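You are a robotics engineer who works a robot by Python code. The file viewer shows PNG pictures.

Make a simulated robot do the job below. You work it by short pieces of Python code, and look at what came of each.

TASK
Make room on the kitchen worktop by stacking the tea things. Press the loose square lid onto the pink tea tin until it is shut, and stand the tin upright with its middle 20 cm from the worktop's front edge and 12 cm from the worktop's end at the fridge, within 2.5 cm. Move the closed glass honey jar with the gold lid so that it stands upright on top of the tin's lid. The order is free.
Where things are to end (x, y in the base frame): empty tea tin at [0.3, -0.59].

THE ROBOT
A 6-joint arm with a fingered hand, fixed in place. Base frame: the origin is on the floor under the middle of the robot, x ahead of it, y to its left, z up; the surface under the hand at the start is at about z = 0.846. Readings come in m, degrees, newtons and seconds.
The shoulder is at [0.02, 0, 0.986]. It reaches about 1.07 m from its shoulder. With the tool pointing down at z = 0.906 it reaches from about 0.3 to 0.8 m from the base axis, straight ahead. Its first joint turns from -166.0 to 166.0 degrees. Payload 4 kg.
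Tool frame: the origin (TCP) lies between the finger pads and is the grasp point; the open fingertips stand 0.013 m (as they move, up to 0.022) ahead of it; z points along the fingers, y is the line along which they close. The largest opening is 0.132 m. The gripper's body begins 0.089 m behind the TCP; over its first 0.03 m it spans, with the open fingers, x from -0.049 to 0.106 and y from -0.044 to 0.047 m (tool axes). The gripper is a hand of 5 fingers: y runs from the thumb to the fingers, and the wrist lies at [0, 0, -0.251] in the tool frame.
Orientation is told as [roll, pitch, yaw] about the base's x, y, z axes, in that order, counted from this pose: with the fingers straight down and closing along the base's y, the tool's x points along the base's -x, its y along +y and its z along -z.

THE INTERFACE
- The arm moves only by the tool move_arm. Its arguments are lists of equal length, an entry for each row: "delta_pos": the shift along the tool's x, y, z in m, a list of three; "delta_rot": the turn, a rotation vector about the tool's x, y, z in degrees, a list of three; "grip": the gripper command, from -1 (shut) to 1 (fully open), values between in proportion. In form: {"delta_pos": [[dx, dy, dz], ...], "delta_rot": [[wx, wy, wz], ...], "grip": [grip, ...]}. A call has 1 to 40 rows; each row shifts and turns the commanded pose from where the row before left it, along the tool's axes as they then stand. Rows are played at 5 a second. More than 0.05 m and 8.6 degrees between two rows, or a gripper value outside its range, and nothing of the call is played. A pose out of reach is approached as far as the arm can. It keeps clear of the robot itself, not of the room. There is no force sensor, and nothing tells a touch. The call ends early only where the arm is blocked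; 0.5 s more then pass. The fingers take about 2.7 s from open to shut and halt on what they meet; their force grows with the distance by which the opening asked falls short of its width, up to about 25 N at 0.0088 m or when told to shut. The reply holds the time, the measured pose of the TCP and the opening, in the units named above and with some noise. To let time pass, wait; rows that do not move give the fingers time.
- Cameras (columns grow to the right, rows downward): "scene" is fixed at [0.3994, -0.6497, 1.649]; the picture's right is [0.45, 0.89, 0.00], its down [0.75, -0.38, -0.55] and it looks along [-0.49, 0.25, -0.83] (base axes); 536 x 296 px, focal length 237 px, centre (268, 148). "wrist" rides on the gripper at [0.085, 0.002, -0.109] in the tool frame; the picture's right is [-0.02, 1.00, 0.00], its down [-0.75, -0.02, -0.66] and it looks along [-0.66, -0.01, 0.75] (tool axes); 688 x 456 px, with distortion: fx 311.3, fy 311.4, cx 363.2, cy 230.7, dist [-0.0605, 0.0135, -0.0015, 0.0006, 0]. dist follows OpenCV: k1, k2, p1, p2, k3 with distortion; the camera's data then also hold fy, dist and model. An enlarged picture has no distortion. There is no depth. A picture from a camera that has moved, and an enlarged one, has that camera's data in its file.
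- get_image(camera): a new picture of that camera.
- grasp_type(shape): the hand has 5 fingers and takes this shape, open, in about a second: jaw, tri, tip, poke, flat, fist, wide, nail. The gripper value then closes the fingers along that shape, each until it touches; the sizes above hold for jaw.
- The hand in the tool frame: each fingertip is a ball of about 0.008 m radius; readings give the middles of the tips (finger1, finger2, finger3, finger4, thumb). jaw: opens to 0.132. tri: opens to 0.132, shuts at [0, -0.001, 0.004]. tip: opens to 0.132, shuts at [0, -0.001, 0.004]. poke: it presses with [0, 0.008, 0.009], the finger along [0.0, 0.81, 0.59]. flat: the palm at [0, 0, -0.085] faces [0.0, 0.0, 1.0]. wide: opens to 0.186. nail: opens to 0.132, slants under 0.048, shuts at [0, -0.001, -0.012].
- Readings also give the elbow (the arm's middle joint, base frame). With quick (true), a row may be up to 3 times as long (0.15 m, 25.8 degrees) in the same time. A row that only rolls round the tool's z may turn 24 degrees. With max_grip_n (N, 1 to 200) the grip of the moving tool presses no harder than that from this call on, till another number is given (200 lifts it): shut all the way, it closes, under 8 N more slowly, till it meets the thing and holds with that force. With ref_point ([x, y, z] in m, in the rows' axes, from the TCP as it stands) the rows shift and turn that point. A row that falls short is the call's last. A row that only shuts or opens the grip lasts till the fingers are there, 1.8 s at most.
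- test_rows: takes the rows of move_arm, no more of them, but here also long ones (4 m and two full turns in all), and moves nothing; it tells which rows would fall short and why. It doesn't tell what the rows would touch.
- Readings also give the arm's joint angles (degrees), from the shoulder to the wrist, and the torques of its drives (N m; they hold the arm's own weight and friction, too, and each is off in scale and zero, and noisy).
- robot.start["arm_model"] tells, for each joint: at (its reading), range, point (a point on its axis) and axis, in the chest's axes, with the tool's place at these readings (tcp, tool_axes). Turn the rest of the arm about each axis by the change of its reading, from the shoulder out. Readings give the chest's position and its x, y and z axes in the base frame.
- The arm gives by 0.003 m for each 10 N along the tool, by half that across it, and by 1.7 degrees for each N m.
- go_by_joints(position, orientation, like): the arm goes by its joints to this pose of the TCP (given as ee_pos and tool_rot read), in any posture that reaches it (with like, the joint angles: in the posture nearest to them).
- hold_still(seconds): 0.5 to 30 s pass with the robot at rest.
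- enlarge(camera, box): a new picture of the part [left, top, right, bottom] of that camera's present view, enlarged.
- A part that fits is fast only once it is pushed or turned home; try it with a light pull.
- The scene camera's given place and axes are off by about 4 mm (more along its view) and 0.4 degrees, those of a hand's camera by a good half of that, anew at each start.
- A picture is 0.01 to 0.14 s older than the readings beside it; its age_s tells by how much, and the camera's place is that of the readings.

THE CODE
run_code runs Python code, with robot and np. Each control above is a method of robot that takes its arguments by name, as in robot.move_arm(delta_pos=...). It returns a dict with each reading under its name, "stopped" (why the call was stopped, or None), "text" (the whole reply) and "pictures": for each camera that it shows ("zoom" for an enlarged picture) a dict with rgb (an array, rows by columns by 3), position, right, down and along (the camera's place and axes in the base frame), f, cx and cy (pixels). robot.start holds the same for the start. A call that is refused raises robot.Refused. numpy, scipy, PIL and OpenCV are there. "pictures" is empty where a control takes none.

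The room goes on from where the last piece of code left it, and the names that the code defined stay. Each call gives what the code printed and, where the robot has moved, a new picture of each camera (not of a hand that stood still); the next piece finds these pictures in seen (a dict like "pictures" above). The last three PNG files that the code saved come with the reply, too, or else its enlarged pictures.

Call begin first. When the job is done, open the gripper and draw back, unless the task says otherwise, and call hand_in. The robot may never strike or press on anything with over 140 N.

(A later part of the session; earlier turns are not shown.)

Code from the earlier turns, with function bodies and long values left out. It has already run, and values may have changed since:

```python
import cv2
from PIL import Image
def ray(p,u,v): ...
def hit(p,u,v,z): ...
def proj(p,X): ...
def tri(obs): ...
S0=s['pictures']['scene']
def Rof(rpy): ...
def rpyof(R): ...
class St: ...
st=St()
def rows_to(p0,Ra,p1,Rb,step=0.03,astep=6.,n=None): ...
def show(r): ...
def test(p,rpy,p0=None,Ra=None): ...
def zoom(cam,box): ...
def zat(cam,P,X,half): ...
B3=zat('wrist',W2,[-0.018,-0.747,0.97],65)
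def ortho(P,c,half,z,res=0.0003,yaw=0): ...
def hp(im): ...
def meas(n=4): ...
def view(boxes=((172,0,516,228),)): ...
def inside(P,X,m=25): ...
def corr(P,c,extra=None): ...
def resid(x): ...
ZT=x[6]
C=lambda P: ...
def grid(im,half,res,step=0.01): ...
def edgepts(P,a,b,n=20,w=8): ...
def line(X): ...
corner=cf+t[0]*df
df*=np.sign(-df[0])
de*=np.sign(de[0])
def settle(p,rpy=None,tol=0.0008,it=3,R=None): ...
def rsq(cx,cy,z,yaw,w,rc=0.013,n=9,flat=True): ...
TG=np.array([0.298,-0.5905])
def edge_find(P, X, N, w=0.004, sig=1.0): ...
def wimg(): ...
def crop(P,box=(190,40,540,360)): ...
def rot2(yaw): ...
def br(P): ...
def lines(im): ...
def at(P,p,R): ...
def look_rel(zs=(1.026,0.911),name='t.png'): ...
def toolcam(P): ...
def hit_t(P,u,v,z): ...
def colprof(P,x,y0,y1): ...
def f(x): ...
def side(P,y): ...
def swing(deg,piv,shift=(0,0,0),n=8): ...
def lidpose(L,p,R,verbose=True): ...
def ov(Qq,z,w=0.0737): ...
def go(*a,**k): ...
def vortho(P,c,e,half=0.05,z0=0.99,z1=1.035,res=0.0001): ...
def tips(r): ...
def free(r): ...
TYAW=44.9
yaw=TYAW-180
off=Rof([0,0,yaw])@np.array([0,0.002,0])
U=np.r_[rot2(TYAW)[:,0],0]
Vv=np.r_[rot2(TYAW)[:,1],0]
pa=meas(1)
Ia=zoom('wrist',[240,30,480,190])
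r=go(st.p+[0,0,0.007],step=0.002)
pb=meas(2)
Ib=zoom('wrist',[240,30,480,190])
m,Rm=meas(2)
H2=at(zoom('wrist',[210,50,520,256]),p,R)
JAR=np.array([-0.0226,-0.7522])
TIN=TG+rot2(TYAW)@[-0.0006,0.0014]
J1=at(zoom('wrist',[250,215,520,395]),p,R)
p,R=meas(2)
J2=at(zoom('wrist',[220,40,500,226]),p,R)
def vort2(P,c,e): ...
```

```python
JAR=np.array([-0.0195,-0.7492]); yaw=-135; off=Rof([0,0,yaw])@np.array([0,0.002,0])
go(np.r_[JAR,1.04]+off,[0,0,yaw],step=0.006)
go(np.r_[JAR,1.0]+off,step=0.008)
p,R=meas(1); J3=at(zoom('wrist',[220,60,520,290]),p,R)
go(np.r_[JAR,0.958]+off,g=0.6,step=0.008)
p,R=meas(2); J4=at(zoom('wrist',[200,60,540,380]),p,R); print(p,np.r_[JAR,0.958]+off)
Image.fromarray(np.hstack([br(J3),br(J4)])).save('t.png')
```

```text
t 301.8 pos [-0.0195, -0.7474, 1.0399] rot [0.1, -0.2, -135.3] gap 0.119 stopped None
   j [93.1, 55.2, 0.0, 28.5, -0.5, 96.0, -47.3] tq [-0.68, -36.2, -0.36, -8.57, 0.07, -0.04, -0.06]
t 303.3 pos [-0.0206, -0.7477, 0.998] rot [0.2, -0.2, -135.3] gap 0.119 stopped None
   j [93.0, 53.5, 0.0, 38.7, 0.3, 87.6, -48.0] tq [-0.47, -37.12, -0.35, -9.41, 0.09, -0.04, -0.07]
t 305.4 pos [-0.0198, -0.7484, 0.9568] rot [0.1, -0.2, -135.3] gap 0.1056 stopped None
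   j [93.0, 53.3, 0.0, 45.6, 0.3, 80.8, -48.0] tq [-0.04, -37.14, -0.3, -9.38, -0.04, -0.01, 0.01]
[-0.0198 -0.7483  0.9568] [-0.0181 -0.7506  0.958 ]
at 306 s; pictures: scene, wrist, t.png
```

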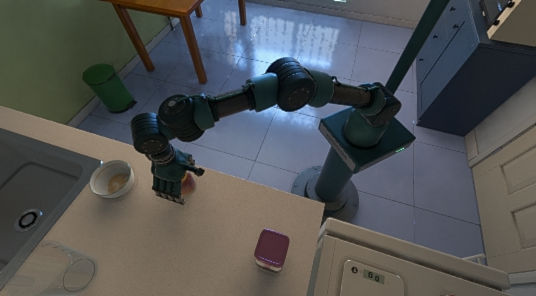

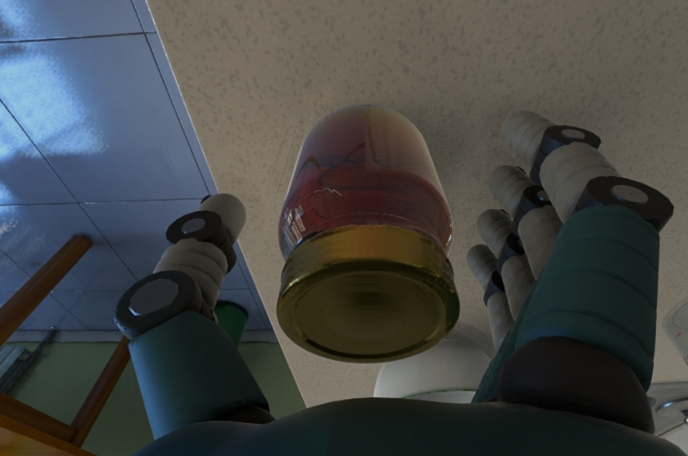

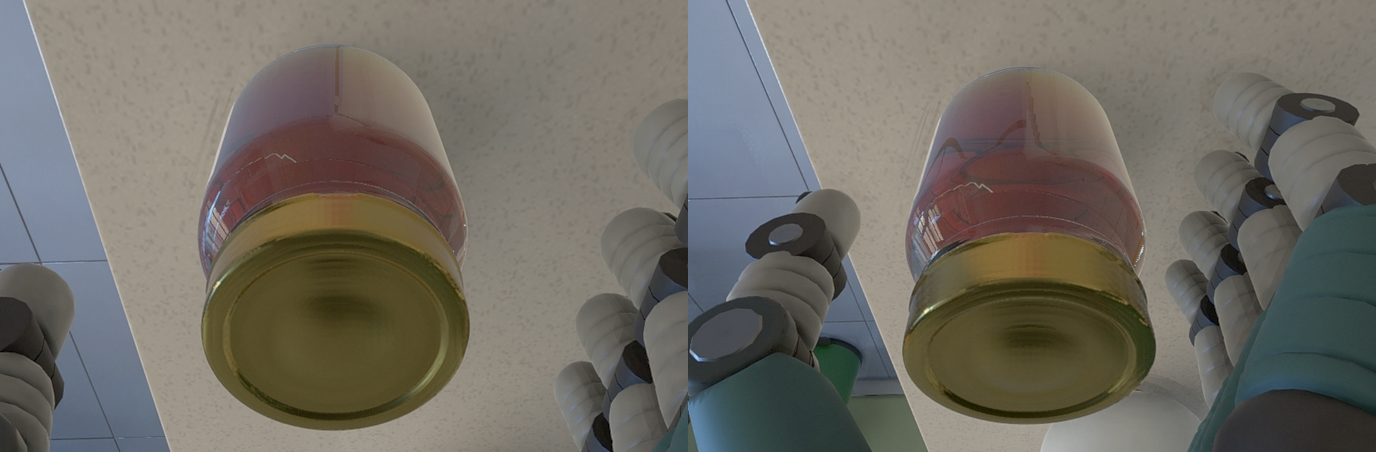

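```python
go(st.p+[0.0015,-0.0018,0.0005],n=2)
go(g=0.25,max_grip_n=200,quiet=True)
r=go(g=-1); r=robot.hold_still(seconds=1.5); show(r); print(r['fingertips'])
pj=meas(1); I=[wimg()]; Jg=at(zoom('wrist',[200,60,540,380]),*pj)
r=go(st.p+[0,0,0.010],step=0.002); I.append(wimg()); print(r['fingertips'])
for k in range(2):
    r=robot.hold_still(seconds=2); show(r); print(r['fingertips']); I.append(wimg())
Image.fromarray(np.hstack([crop(P,(190,70,540,390)) for P in I])).save('t.png')
```

```text
t 307.1 pos [-0.0185, -0.7502, 0.9573] rot [0.1, -0.2, -135.3] gap 0.1056 stopped None
   j [92.8, 53.9, 0.0, 44.5, 0.4, 81.5, -47.9] tq [-0.32, -36.68, -0.5, -10.0, 0.02, 0.02, -0.01]
t 310.4 pos [-0.0183, -0.7505, 0.9576] rot [0.1, -0.2, -135.3] gap 0.063 stopped None
   j [92.8, 53.9, 0.0, 44.4, 0.4, 81.5, -47.9] tq [-0.12, -36.58, -0.53, -9.59, 0.1, 0.04, -0.05]
t 311.9 pos [-0.0182, -0.7505, 0.9572] rot [0.2, -0.3, -135.1] gap 0.0525 stopped None
   j [92.9, 53.8, 0.0, 44.6, 0.1, 81.3, -47.7] tq [0.19, -38.02, -0.45, -9.82, -0.03, -0.24, 0.0]
[[0.0354, 0.0151, 0.0041], [0.0123, 0.0352, 0.0046], [-0.0119, 0.0356, 0.0043], [-0.0355, 0.0201, 0.005], [0.0004, -0.0441, 0.0029]]
t 313.9 pos [-0.0176, -0.75, 0.9672] rot [0.1, -0.1, -135.3] gap 0.0516 stopped None
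   j [92.8, 53.8, 0.0, 43.1, 0.2, 82.8, -47.8] tq [-0.03, -40.46, -0.69, -11.46, 0.04, 0.02, -0.04]
[[0.0352, 0.0145, 0.0052], [0.0123, 0.0352, 0.0046], [-0.0119, 0.0356, 0.0043], [-0.0349, 0.0202, 0.0059], [0.0004, -0.0441, 0.0029]]
t 315.9 pos [-0.0177, -0.7501, 0.9671] rot [0.1, -0.1, -135.3] gap 0.0512 stopped None
   j [92.8, 53.8, 0.0, 43.1, 0.2, 82.8, -47.8] tq [-0.29, -40.57, -0.38, -11.58, -0.01, 0.01, -0.03]
[[0.0352, 0.0145, 0.0052], [0.0123, 0.0352, 0.0046], [-0.0119, 0.0356, 0.0043], [-0.0349, 0.0202, 0.0059], [0.0004, -0.0441, 0.0029]]
t 317.9 pos [-0.0177, -0.75, 0.9671] rot [0.1, -0.1, -135.3] gap 0.0512 stopped None
   j [92.8, 53.8, 0.0, 43.1, 0.2, 82.8, -47.8] tq [-0.25, -40.63, -0.38, -11.52, 0.02, 0.03, -0.02]
[[0.0352, 0.0145, 0.0052], [0.0123, 0.0352, 0.0046], [-0.0119, 0.0356, 0.0043], [-0.0349, 0.0202, 0.0059], [0.0004, -0.0441, 0.0029]]
at 318 s; pictures: scene, wrist, t.png
```

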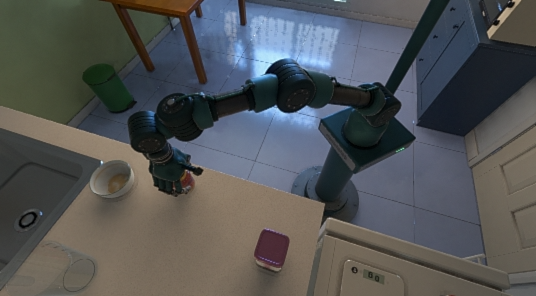

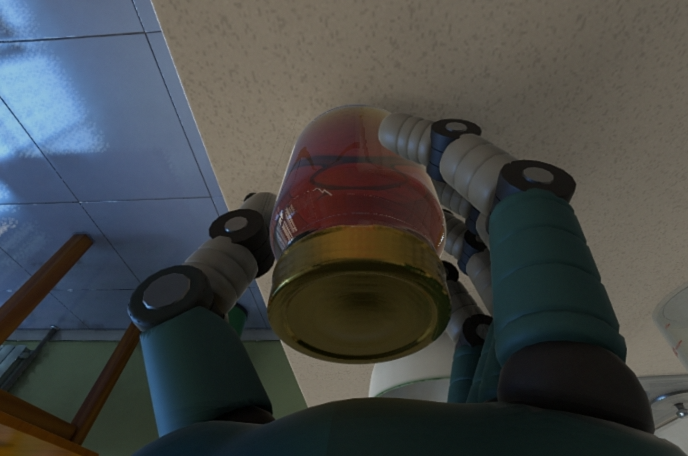

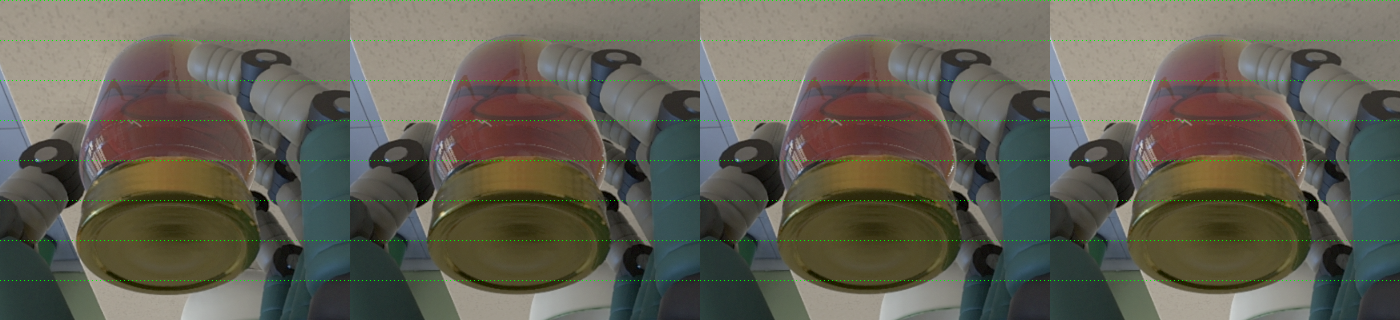

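```python
g0=st.last['finger_gap']
go(st.p+[0,0,0.004],step=0.002,quiet=True)
a=st.p.copy(); b=np.array([0.165,-0.62,a[2]]); I=[]
for t in (0.33,0.66,1.0):
    r=go(a+(b-a)*t,step=0.009); I.append(wimg())
    if abs(r['finger_gap']-g0)>0.004: print('grip changed'); break
print(r['fingertips'])
Image.fromarray(np.hstack([crop(P,(190,70,540,390)) for P in I])).save('t.png')
```

```text
t 320.7 pos [0.041, -0.7044, 0.9728] rot [0.1, -0.1, -135.3] gap 0.051 stopped None
   j [88.2, 44.8, 0.0, 60.7, 0.3, 74.3, -43.2] tq [0.06, -37.38, -0.31, -11.69, -0.05, 0.06, 0.0]
t 323.0 pos [0.1015, -0.6639, 0.9708] rot [0.1, -0.1, -135.3] gap 0.051 stopped None
   j [82.9, 39.3, 0.0, 71.5, 0.2, 68.9, -37.9] tq [0.49, -35.77, -0.28, -10.7, -0.06, 0.08, -0.1]
t 325.3 pos [0.1646, -0.6193, 0.9701] rot [0.2, -0.1, -135.3] gap 0.051 stopped None
   j [76.9, 34.8, 0.0, 80.0, 0.3, 64.9, -31.9] tq [-0.03, -33.17, -0.58, -11.02, -0.06, 0.09, 0.01]
[[0.0352, 0.0149, 0.0054], [0.0123, 0.0352, 0.0046], [-0.0119, 0.0356, 0.0043], [-0.0354, 0.0199, 0.0045], [0.0004, -0.0441, 0.0029]]
at 325 s; pictures: scene, wrist, t.png
```

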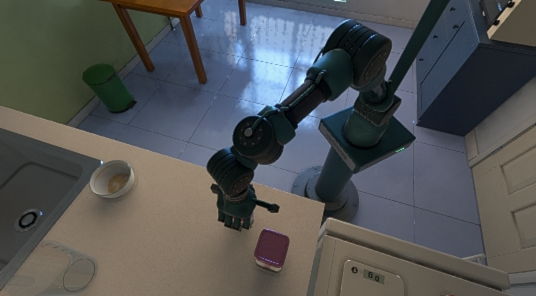

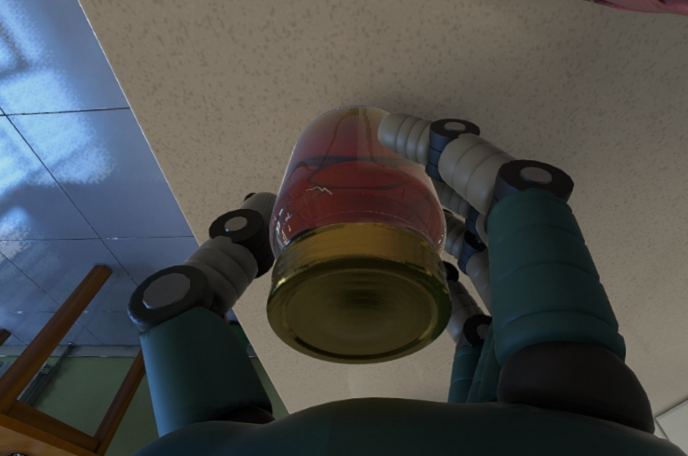

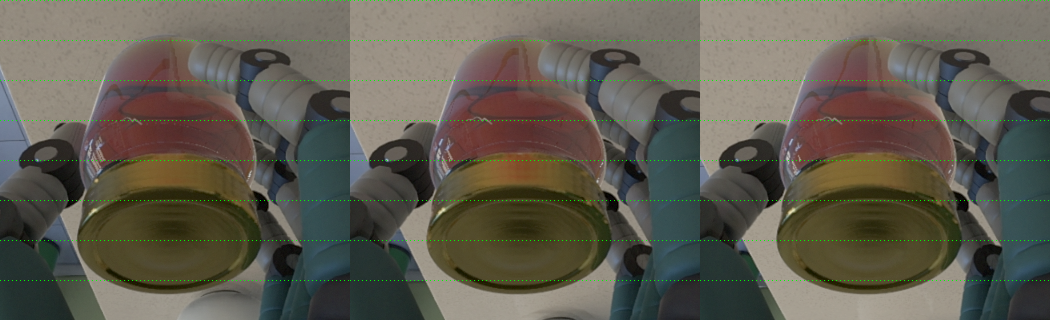

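```python
JOFF=np.array([-0.0013,0.003]); TC=TIN-rot2(45)@JOFF; print(TC)
I=[wimg()]
r=go(np.r_[st.p[:2],1.089],step=0.009); I.append(wimg())
if abs(r['finger_gap']-g0)<0.004 and r['ee_pos'][2]>1.084:
    r=go(np.r_[TC,1.089],step=0.009); I.append(wimg())
p,R=meas(1); K1=at(zoom('wrist',[240,30,480,190]),p,R)
Image.fromarray(np.hstack([crop(P,(190,70,540,390)) for P in I])).save('t.png')
Image.fromarray(np.hstack([grid(ortho(K1,TIN,0.05,1.027,0.0002,yaw=TYAW),0.05,0.0002),cv2.resize(br(K1),(757,500))])).save('t2.png')
```

```text
[ 0.2996 -0.5911]
t 328.3 pos [0.1644, -0.6185, 1.0852] rot [0.2, -0.1, -135.3] gap 0.051 stopped None
   j [76.7, 31.9, 0.0, 66.6, 0.6, 81.3, -32.0] tq [-0.53, -32.4, -0.4, -10.97, 0.09, 0.04, -0.05]
t 331.8 pos [0.2979, -0.5893, 1.0864] rot [0.1, -0.2, -135.2] gap 0.051 stopped None
   j [64.5, 34.6, 0.0, 61.6, 1.6, 83.6, -20.8] tq [0.39, -33.53, -0.51, -11.5, 0.0, -0.05, 0.0]
at 332 s; pictures: scene, wrist, t.png, t2.png
```

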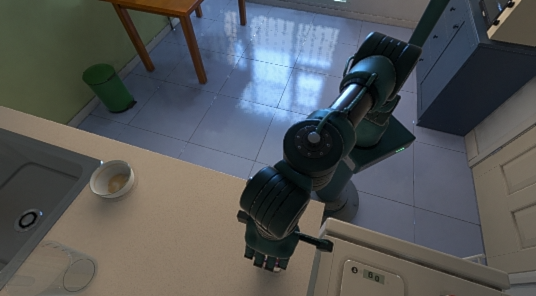

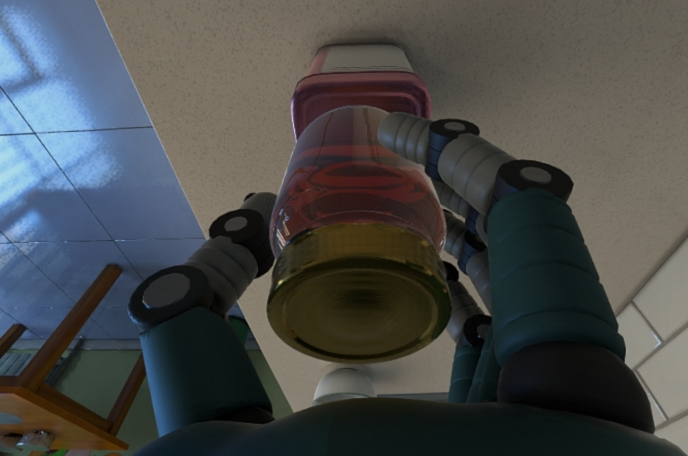

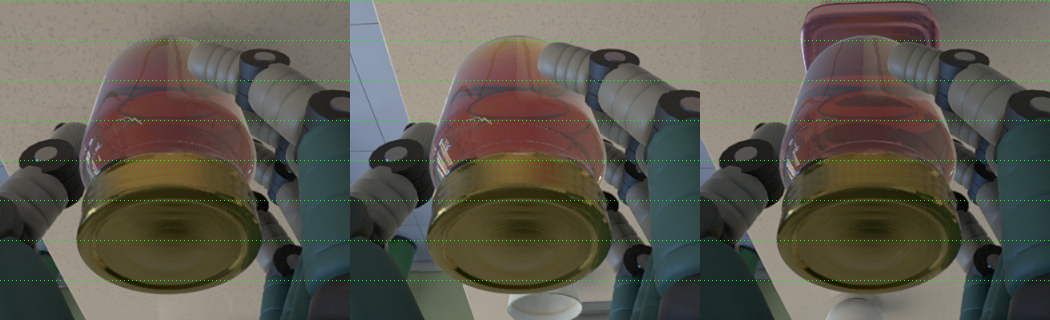

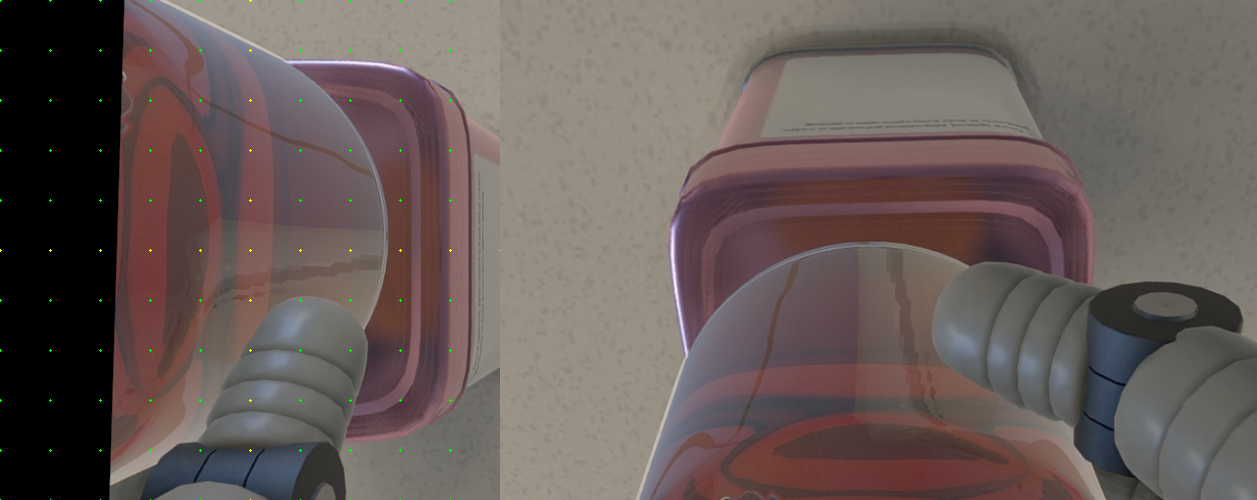

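```python
r=go(st.p+[0.0006,-0.0006,-0.007],step=0.002); r=robot.hold_still(seconds=0.5); show(r)
for k in range(9):
    e=TC-np.array(r['ee_pos'][:2])
    go(st.p+np.r_[0.3*e if r['ee_pos'][2]>1.0755 else [0,0],-0.0015],quiet=True); r=robot.hold_still(seconds=0.5)
    print(st.p,r['ee_pos'],r['tool_rot'],r['joint torques'][1:6],r['finger_gap'])
    if r['joint torques'][1]>-29.8 and r['joint torques'][3]>-9.4: break
p,R=meas(1); K2=at(zoom('wrist',[240,30,480,190]),p,R)
Image.fromarray(np.hstack([grid(ortho(K2,TIN,0.05,1.027,0.0002,yaw=TYAW),0.05,0.0002),cv2.resize(br(K2),(757,500))])).save('t2.png')
```

```text
t 333.5 pos [0.3004, -0.5903, 1.0809] rot [0.3, -0.2, -135.3] gap 0.051 stopped None
   j [64.5, 34.8, 0.0, 62.3, 1.2, 82.7, -20.3] tq [-0.93, -32.45, -0.54, -11.21, -0.1, -0.05, 0.01]
t 334.0 pos [0.3008, -0.5902, 1.0806] rot [0.2, -0.2, -135.3] gap 0.051 stopped None
   j [64.4, 34.8, 0.0, 62.3, 1.2, 82.7, -20.3] tq [-0.21, -33.36, -0.52, -11.59, -0.03, 0.04, -0.01]
[ 0.2999 -0.592   1.0805] [0.2996, -0.5914, 1.0788] [0.2, -0.2, -135.3] [-33.58, -0.44, -11.73, 0.03, 0.0] 0.051
[ 0.2999 -0.5919  1.079 ] [0.2994, -0.5912, 1.0767] [0.2, -0.2, -135.3] [-33.32, -0.73, -11.54, 0.0, 0.02] 0.051
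[ 0.3    -0.5919  1.0775] [0.2986, -0.5917, 1.0755] [0.2, -0.2, -135.3] [-33.56, -0.44, -11.64, 0.04, 0.03] 0.051
[ 0.3    -0.5919  1.076 ] [0.2985, -0.5914, 1.0747] [0.3, -0.2, -135.3] [-32.91, -0.41, -11.19, -0.06, 0.01] 0.051
[ 0.3    -0.5919  1.0745] [0.2975, -0.5909, 1.0744] [0.3, -0.1, -135.3] [-31.11, -0.52, -9.92, -0.04, 0.09] 0.051
[ 0.3    -0.5919  1.073 ] [0.2985, -0.5912, 1.0739] [0.1, -0.1, -135.1] [-29.88, -0.5, -9.97, 0.01, -0.17] 0.0524
[ 0.3    -0.5919  1.0715] [0.2987, -0.5899, 1.0738] [0.1, -0.2, -135.2] [-28.19, -0.54, -8.68, -0.07, 0.17] 0.0523
at 342 s; pictures: scene, wrist, t2.png
```

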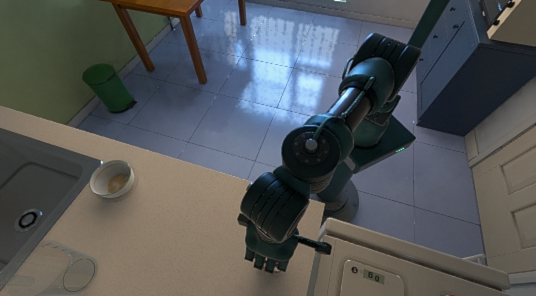

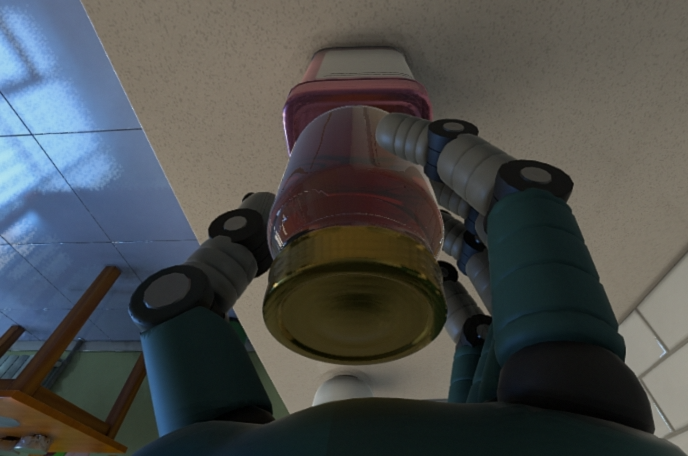

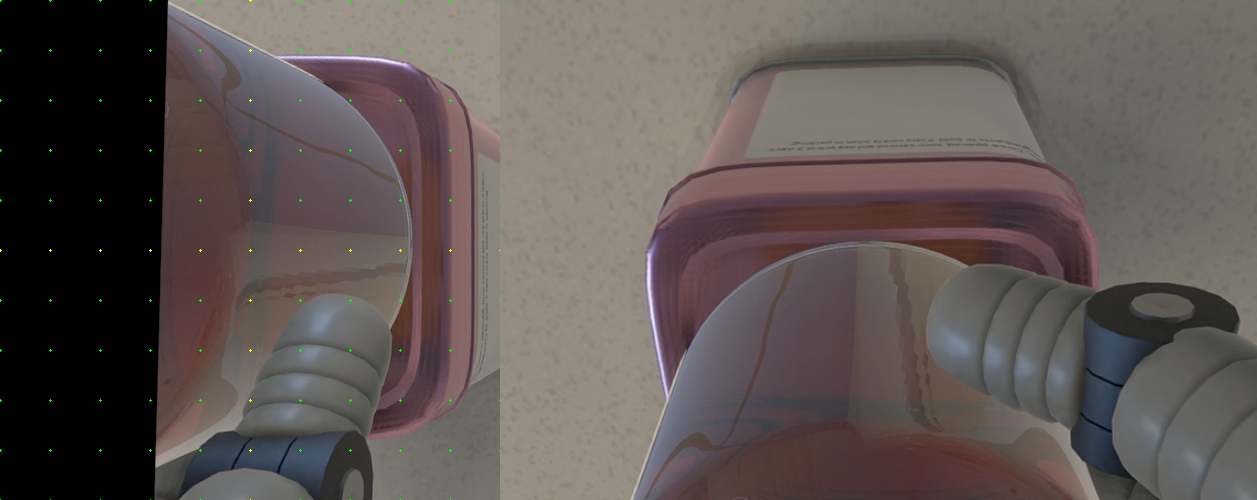

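```python
go(st.p+[-0.0005,0.0005,0.0015],n=1,quiet=True)
gs=list(np.linspace(-0.1,0.7,12))
r=robot.move_arm(delta_pos=[[0,0,0]]*12,delta_rot=[[0,0,0]]*12,grip=gs); st.g=0.7
r=robot.hold_still(seconds=1.5); show(r); print(r['fingertips'])
```

```text
t 348.9 pos [0.2989, -0.5901, 1.0713] rot [0.1, -0.2, -135.4] gap 0.1121 stopped None
   j [64.5, 34.8, 0.0, 63.8, 1.1, 81.2, -20.3] tq [-0.33, -29.83, -0.5, -9.62, 0.0, 0.0, -0.01]
[[0.0352, 0.0622, 0.006], [0.0126, 0.064, 0.0064], [-0.0119, 0.0643, 0.0065], [-0.0359, 0.0642, 0.0056], [-0.0003, -0.0657, 0.0031]]
at 349 s; pictures: scene, wrist
```

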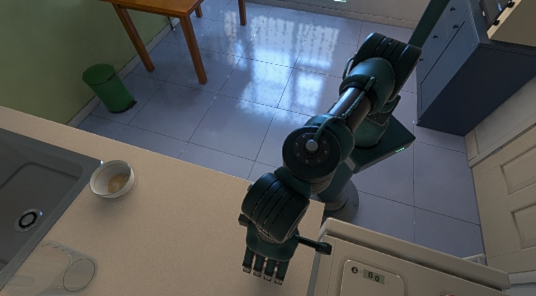

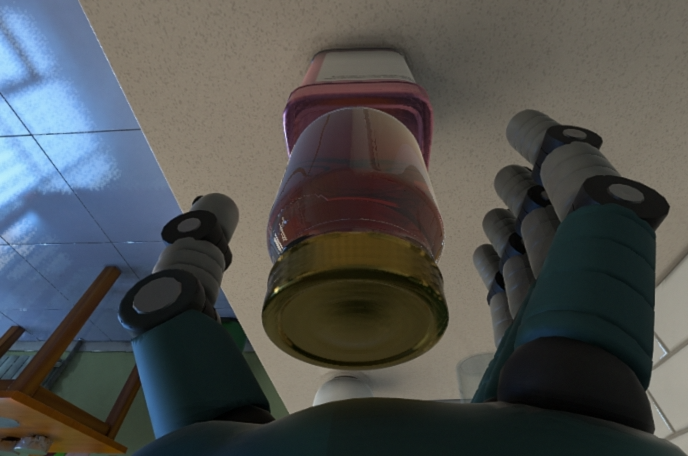

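```python
go(st.p+[0,0,0.025],g=1.0,step=0.006)
go(st.p+0.17*U,step=0.012)
go(st.p+0.05*U+[0,0,0.01],step=0.02)
robot.hold_still(seconds=3)
p,R=meas(2); E1=at(zoom('wrist',[230,215,500,415]),p,R)
E2=zoom('scene',[215,195,365,295])
im=vortho(E1,TIN,Vv,half=0.06,z0=0.89,z1=1.15,res=0.0004)
Image.fromarray(np.hstack([im,cv2.resize(br(E1)[::-1,::-1],(int(688*im.shape[0]/456),im.shape[0]))])).save('t.png')
Image.fromarray(br(E2)).save('t2.png')
```

```text
t 350.2 pos [0.2991, -0.5907, 1.0951] rot [0.2, -0.2, -135.4] gap 0.1318 stopped None
   j [64.4, 34.7, 0.0, 60.0, 1.8, 85.0, -20.9] tq [-0.64, -29.21, -0.4, -9.62, 0.08, 0.05, -0.06]
t 353.7 pos [0.4163, -0.4691, 1.0943] rot [0.2, -0.3, -135.4] gap 0.1318 stopped None
   j [49.4, 29.0, 0.0, 70.3, 1.6, 80.6, -5.7] tq [0.22, -27.5, -0.32, -9.62, 0.01, 0.02, -0.02]
DEVIATION [-0.0036  0.0023 -0.0037] 
 t: 353.7
ee_pos: [0.4163, -0.4691, 1.0943]
tool_rot: [0.2, -0.3, -135.4]
finger_gap: 0.1318
shape: jaw
fingertips: [[0.0348, 0.0735, 0.0053], [0.0121, 0.074, 0.0049], [-0.0114, 0.0741, 0.0061], [-0.0347, 0.0732, 0.0051], [0.0, -0.0778, 0.0029]]
joint angles: [49.4, 29.0, 0.0, 70.3, 1.6, 80.6, -5.7]
joint torques: [0.22, -27.5, -0.32, -9.62, 0.01, 0.02, -0.02]
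elbow: [0.1879, -0.1946, 1.3659]
joints allow a turn about the tool's z of: [180.0, -170.0]
chest position: [-0.0, 0.0003, 0.9854]
chest axes: [[1.0, 0.0, 0.0], [0.0, 1.0, 0.0], [0.0, 0.0, 1.0]]
t 354.7 pos [0.4531, -0.4339, 1.1058] rot [0.1, -0.3, -135.4] gap 0.1318 stopped None
   j [44.7, 28.7, 0.0, 69.0, 2.1, 82.1, -1.5] tq [0.32, -27.45, -0.74, -9.18, 0.03, -0.07, -0.02]
at 359 s; pictures: scene, wrist, t.png, t2.png
```

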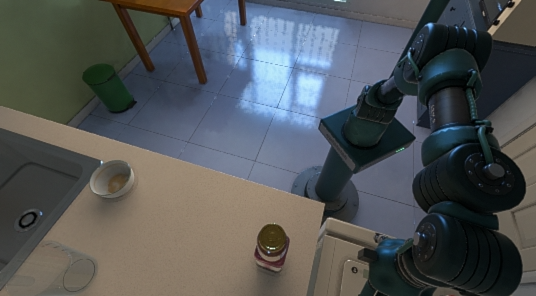

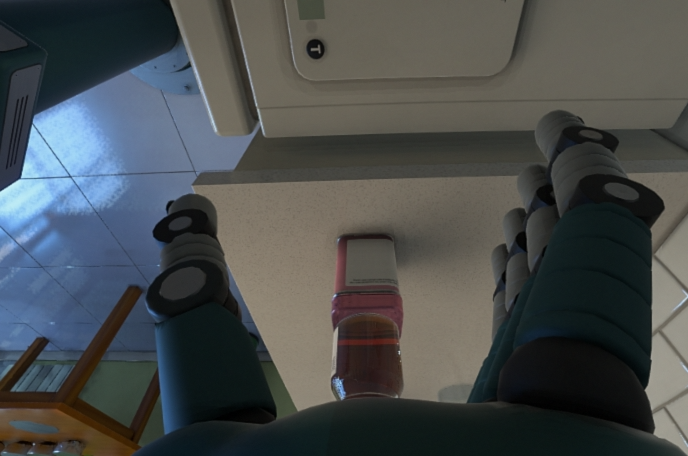

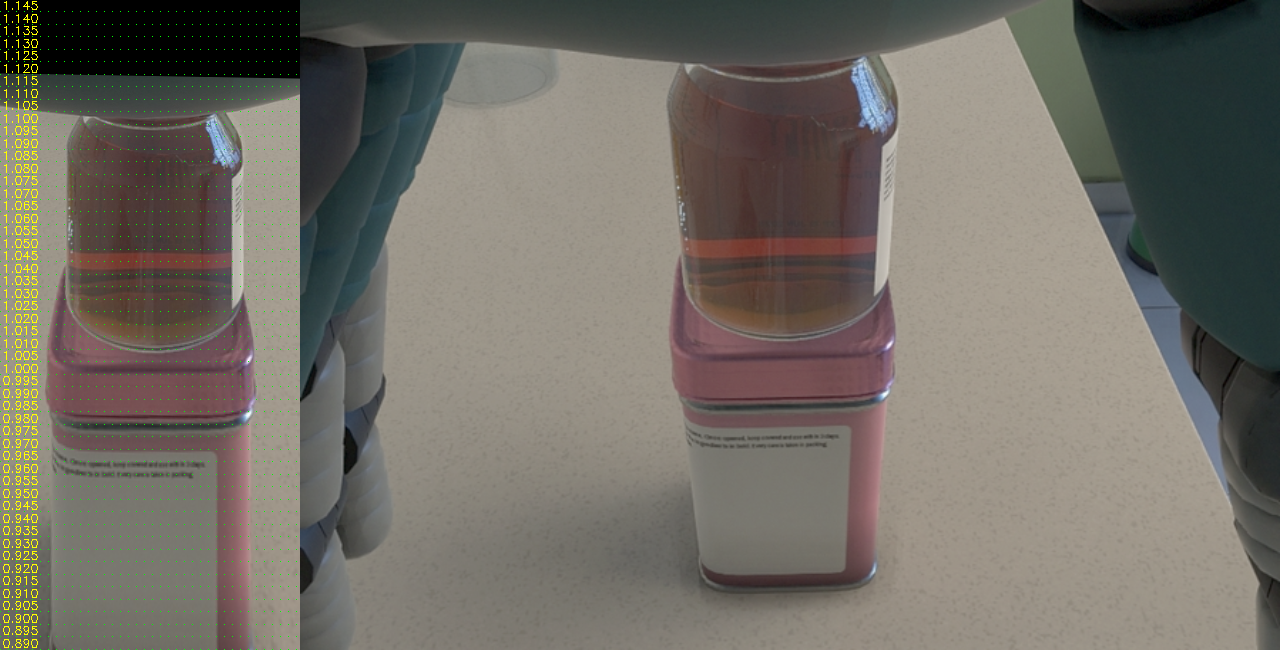

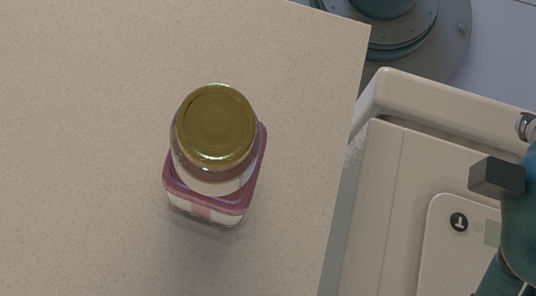

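```python
go(st.p+[0,0,0.04],step=0.02)
robot.hold_still(seconds=3)
p,R=meas(2); WF=at(robot.get_image(camera='wrist')['pictures']['wrist'],p,R); SF=robot.get_image(camera='scene')['pictures']['scene']
b=hit(E1,*np.array([688,456])-np.array([(788-300)*456/650,589*456/650]),ZT)[:2]-0.0375*U[:2]
print('tin centre from base edge',b,'earlier',TIN)
for c in (b,TIN): print('from front edge %.3f, from end %.3f, to given target %.3f'%((c-corner)@de,(c-corner)@df,np.linalg.norm(c-[0.3,-0.59])))
print('corner now',hit(at(seen['wrist'],*meas(1)) if False else C(seen['wrist']),192,186,ZT),corner)
Image.fromarray(np.hstack([cv2.resize(br(P)[120:,:340],None,fx=2,fy=2) for P in (S0,SF)])).save('t.png')
```

```text
t 359.4 pos [0.4524, -0.4355, 1.1473] rot [0.2, 0.0, -135.2] gap 0.1318 stopped None
   j [44.4, 29.0, 0.0, 62.0, 5.1, 88.8, -4.3] tq [-0.64, -26.86, -0.59, -9.42, 0.05, 0.03, -0.04]
tin centre from base edge [ 0.2934 -0.594 ] earlier [ 0.2966 -0.5899]
from front edge 0.200, from end 0.123, to given target 0.008
from front edge 0.200, from end 0.117, to given target 0.003
corner now [ 0.2381 -0.3686  0.911 ] [ 0.2379 -0.3655]
at 363 s; pictures: scene, wrist, t.png
```

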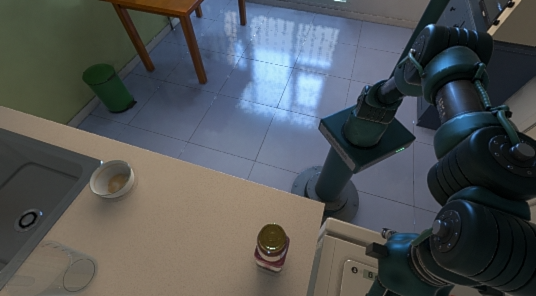

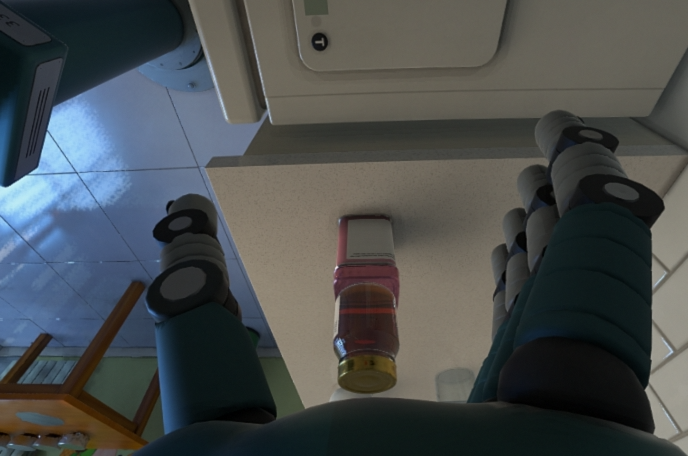

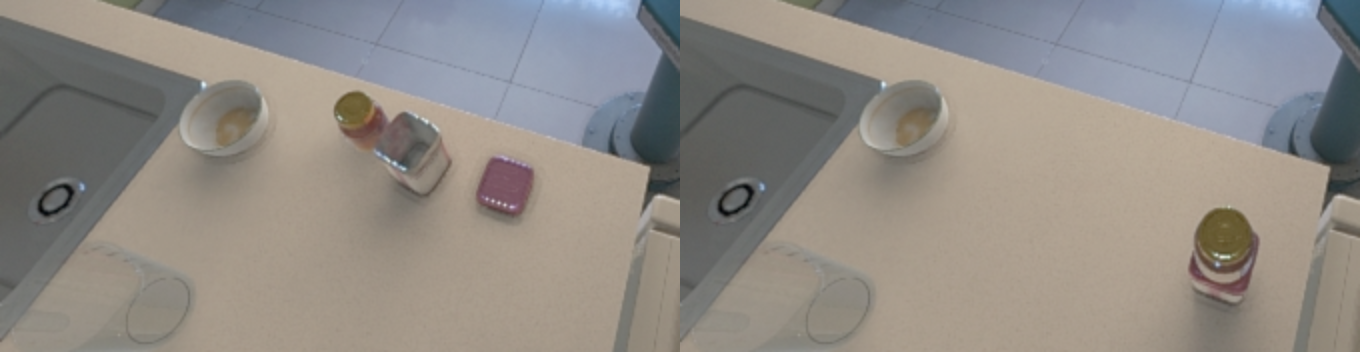

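Request:
hand_in()

```text
Handed in.
```

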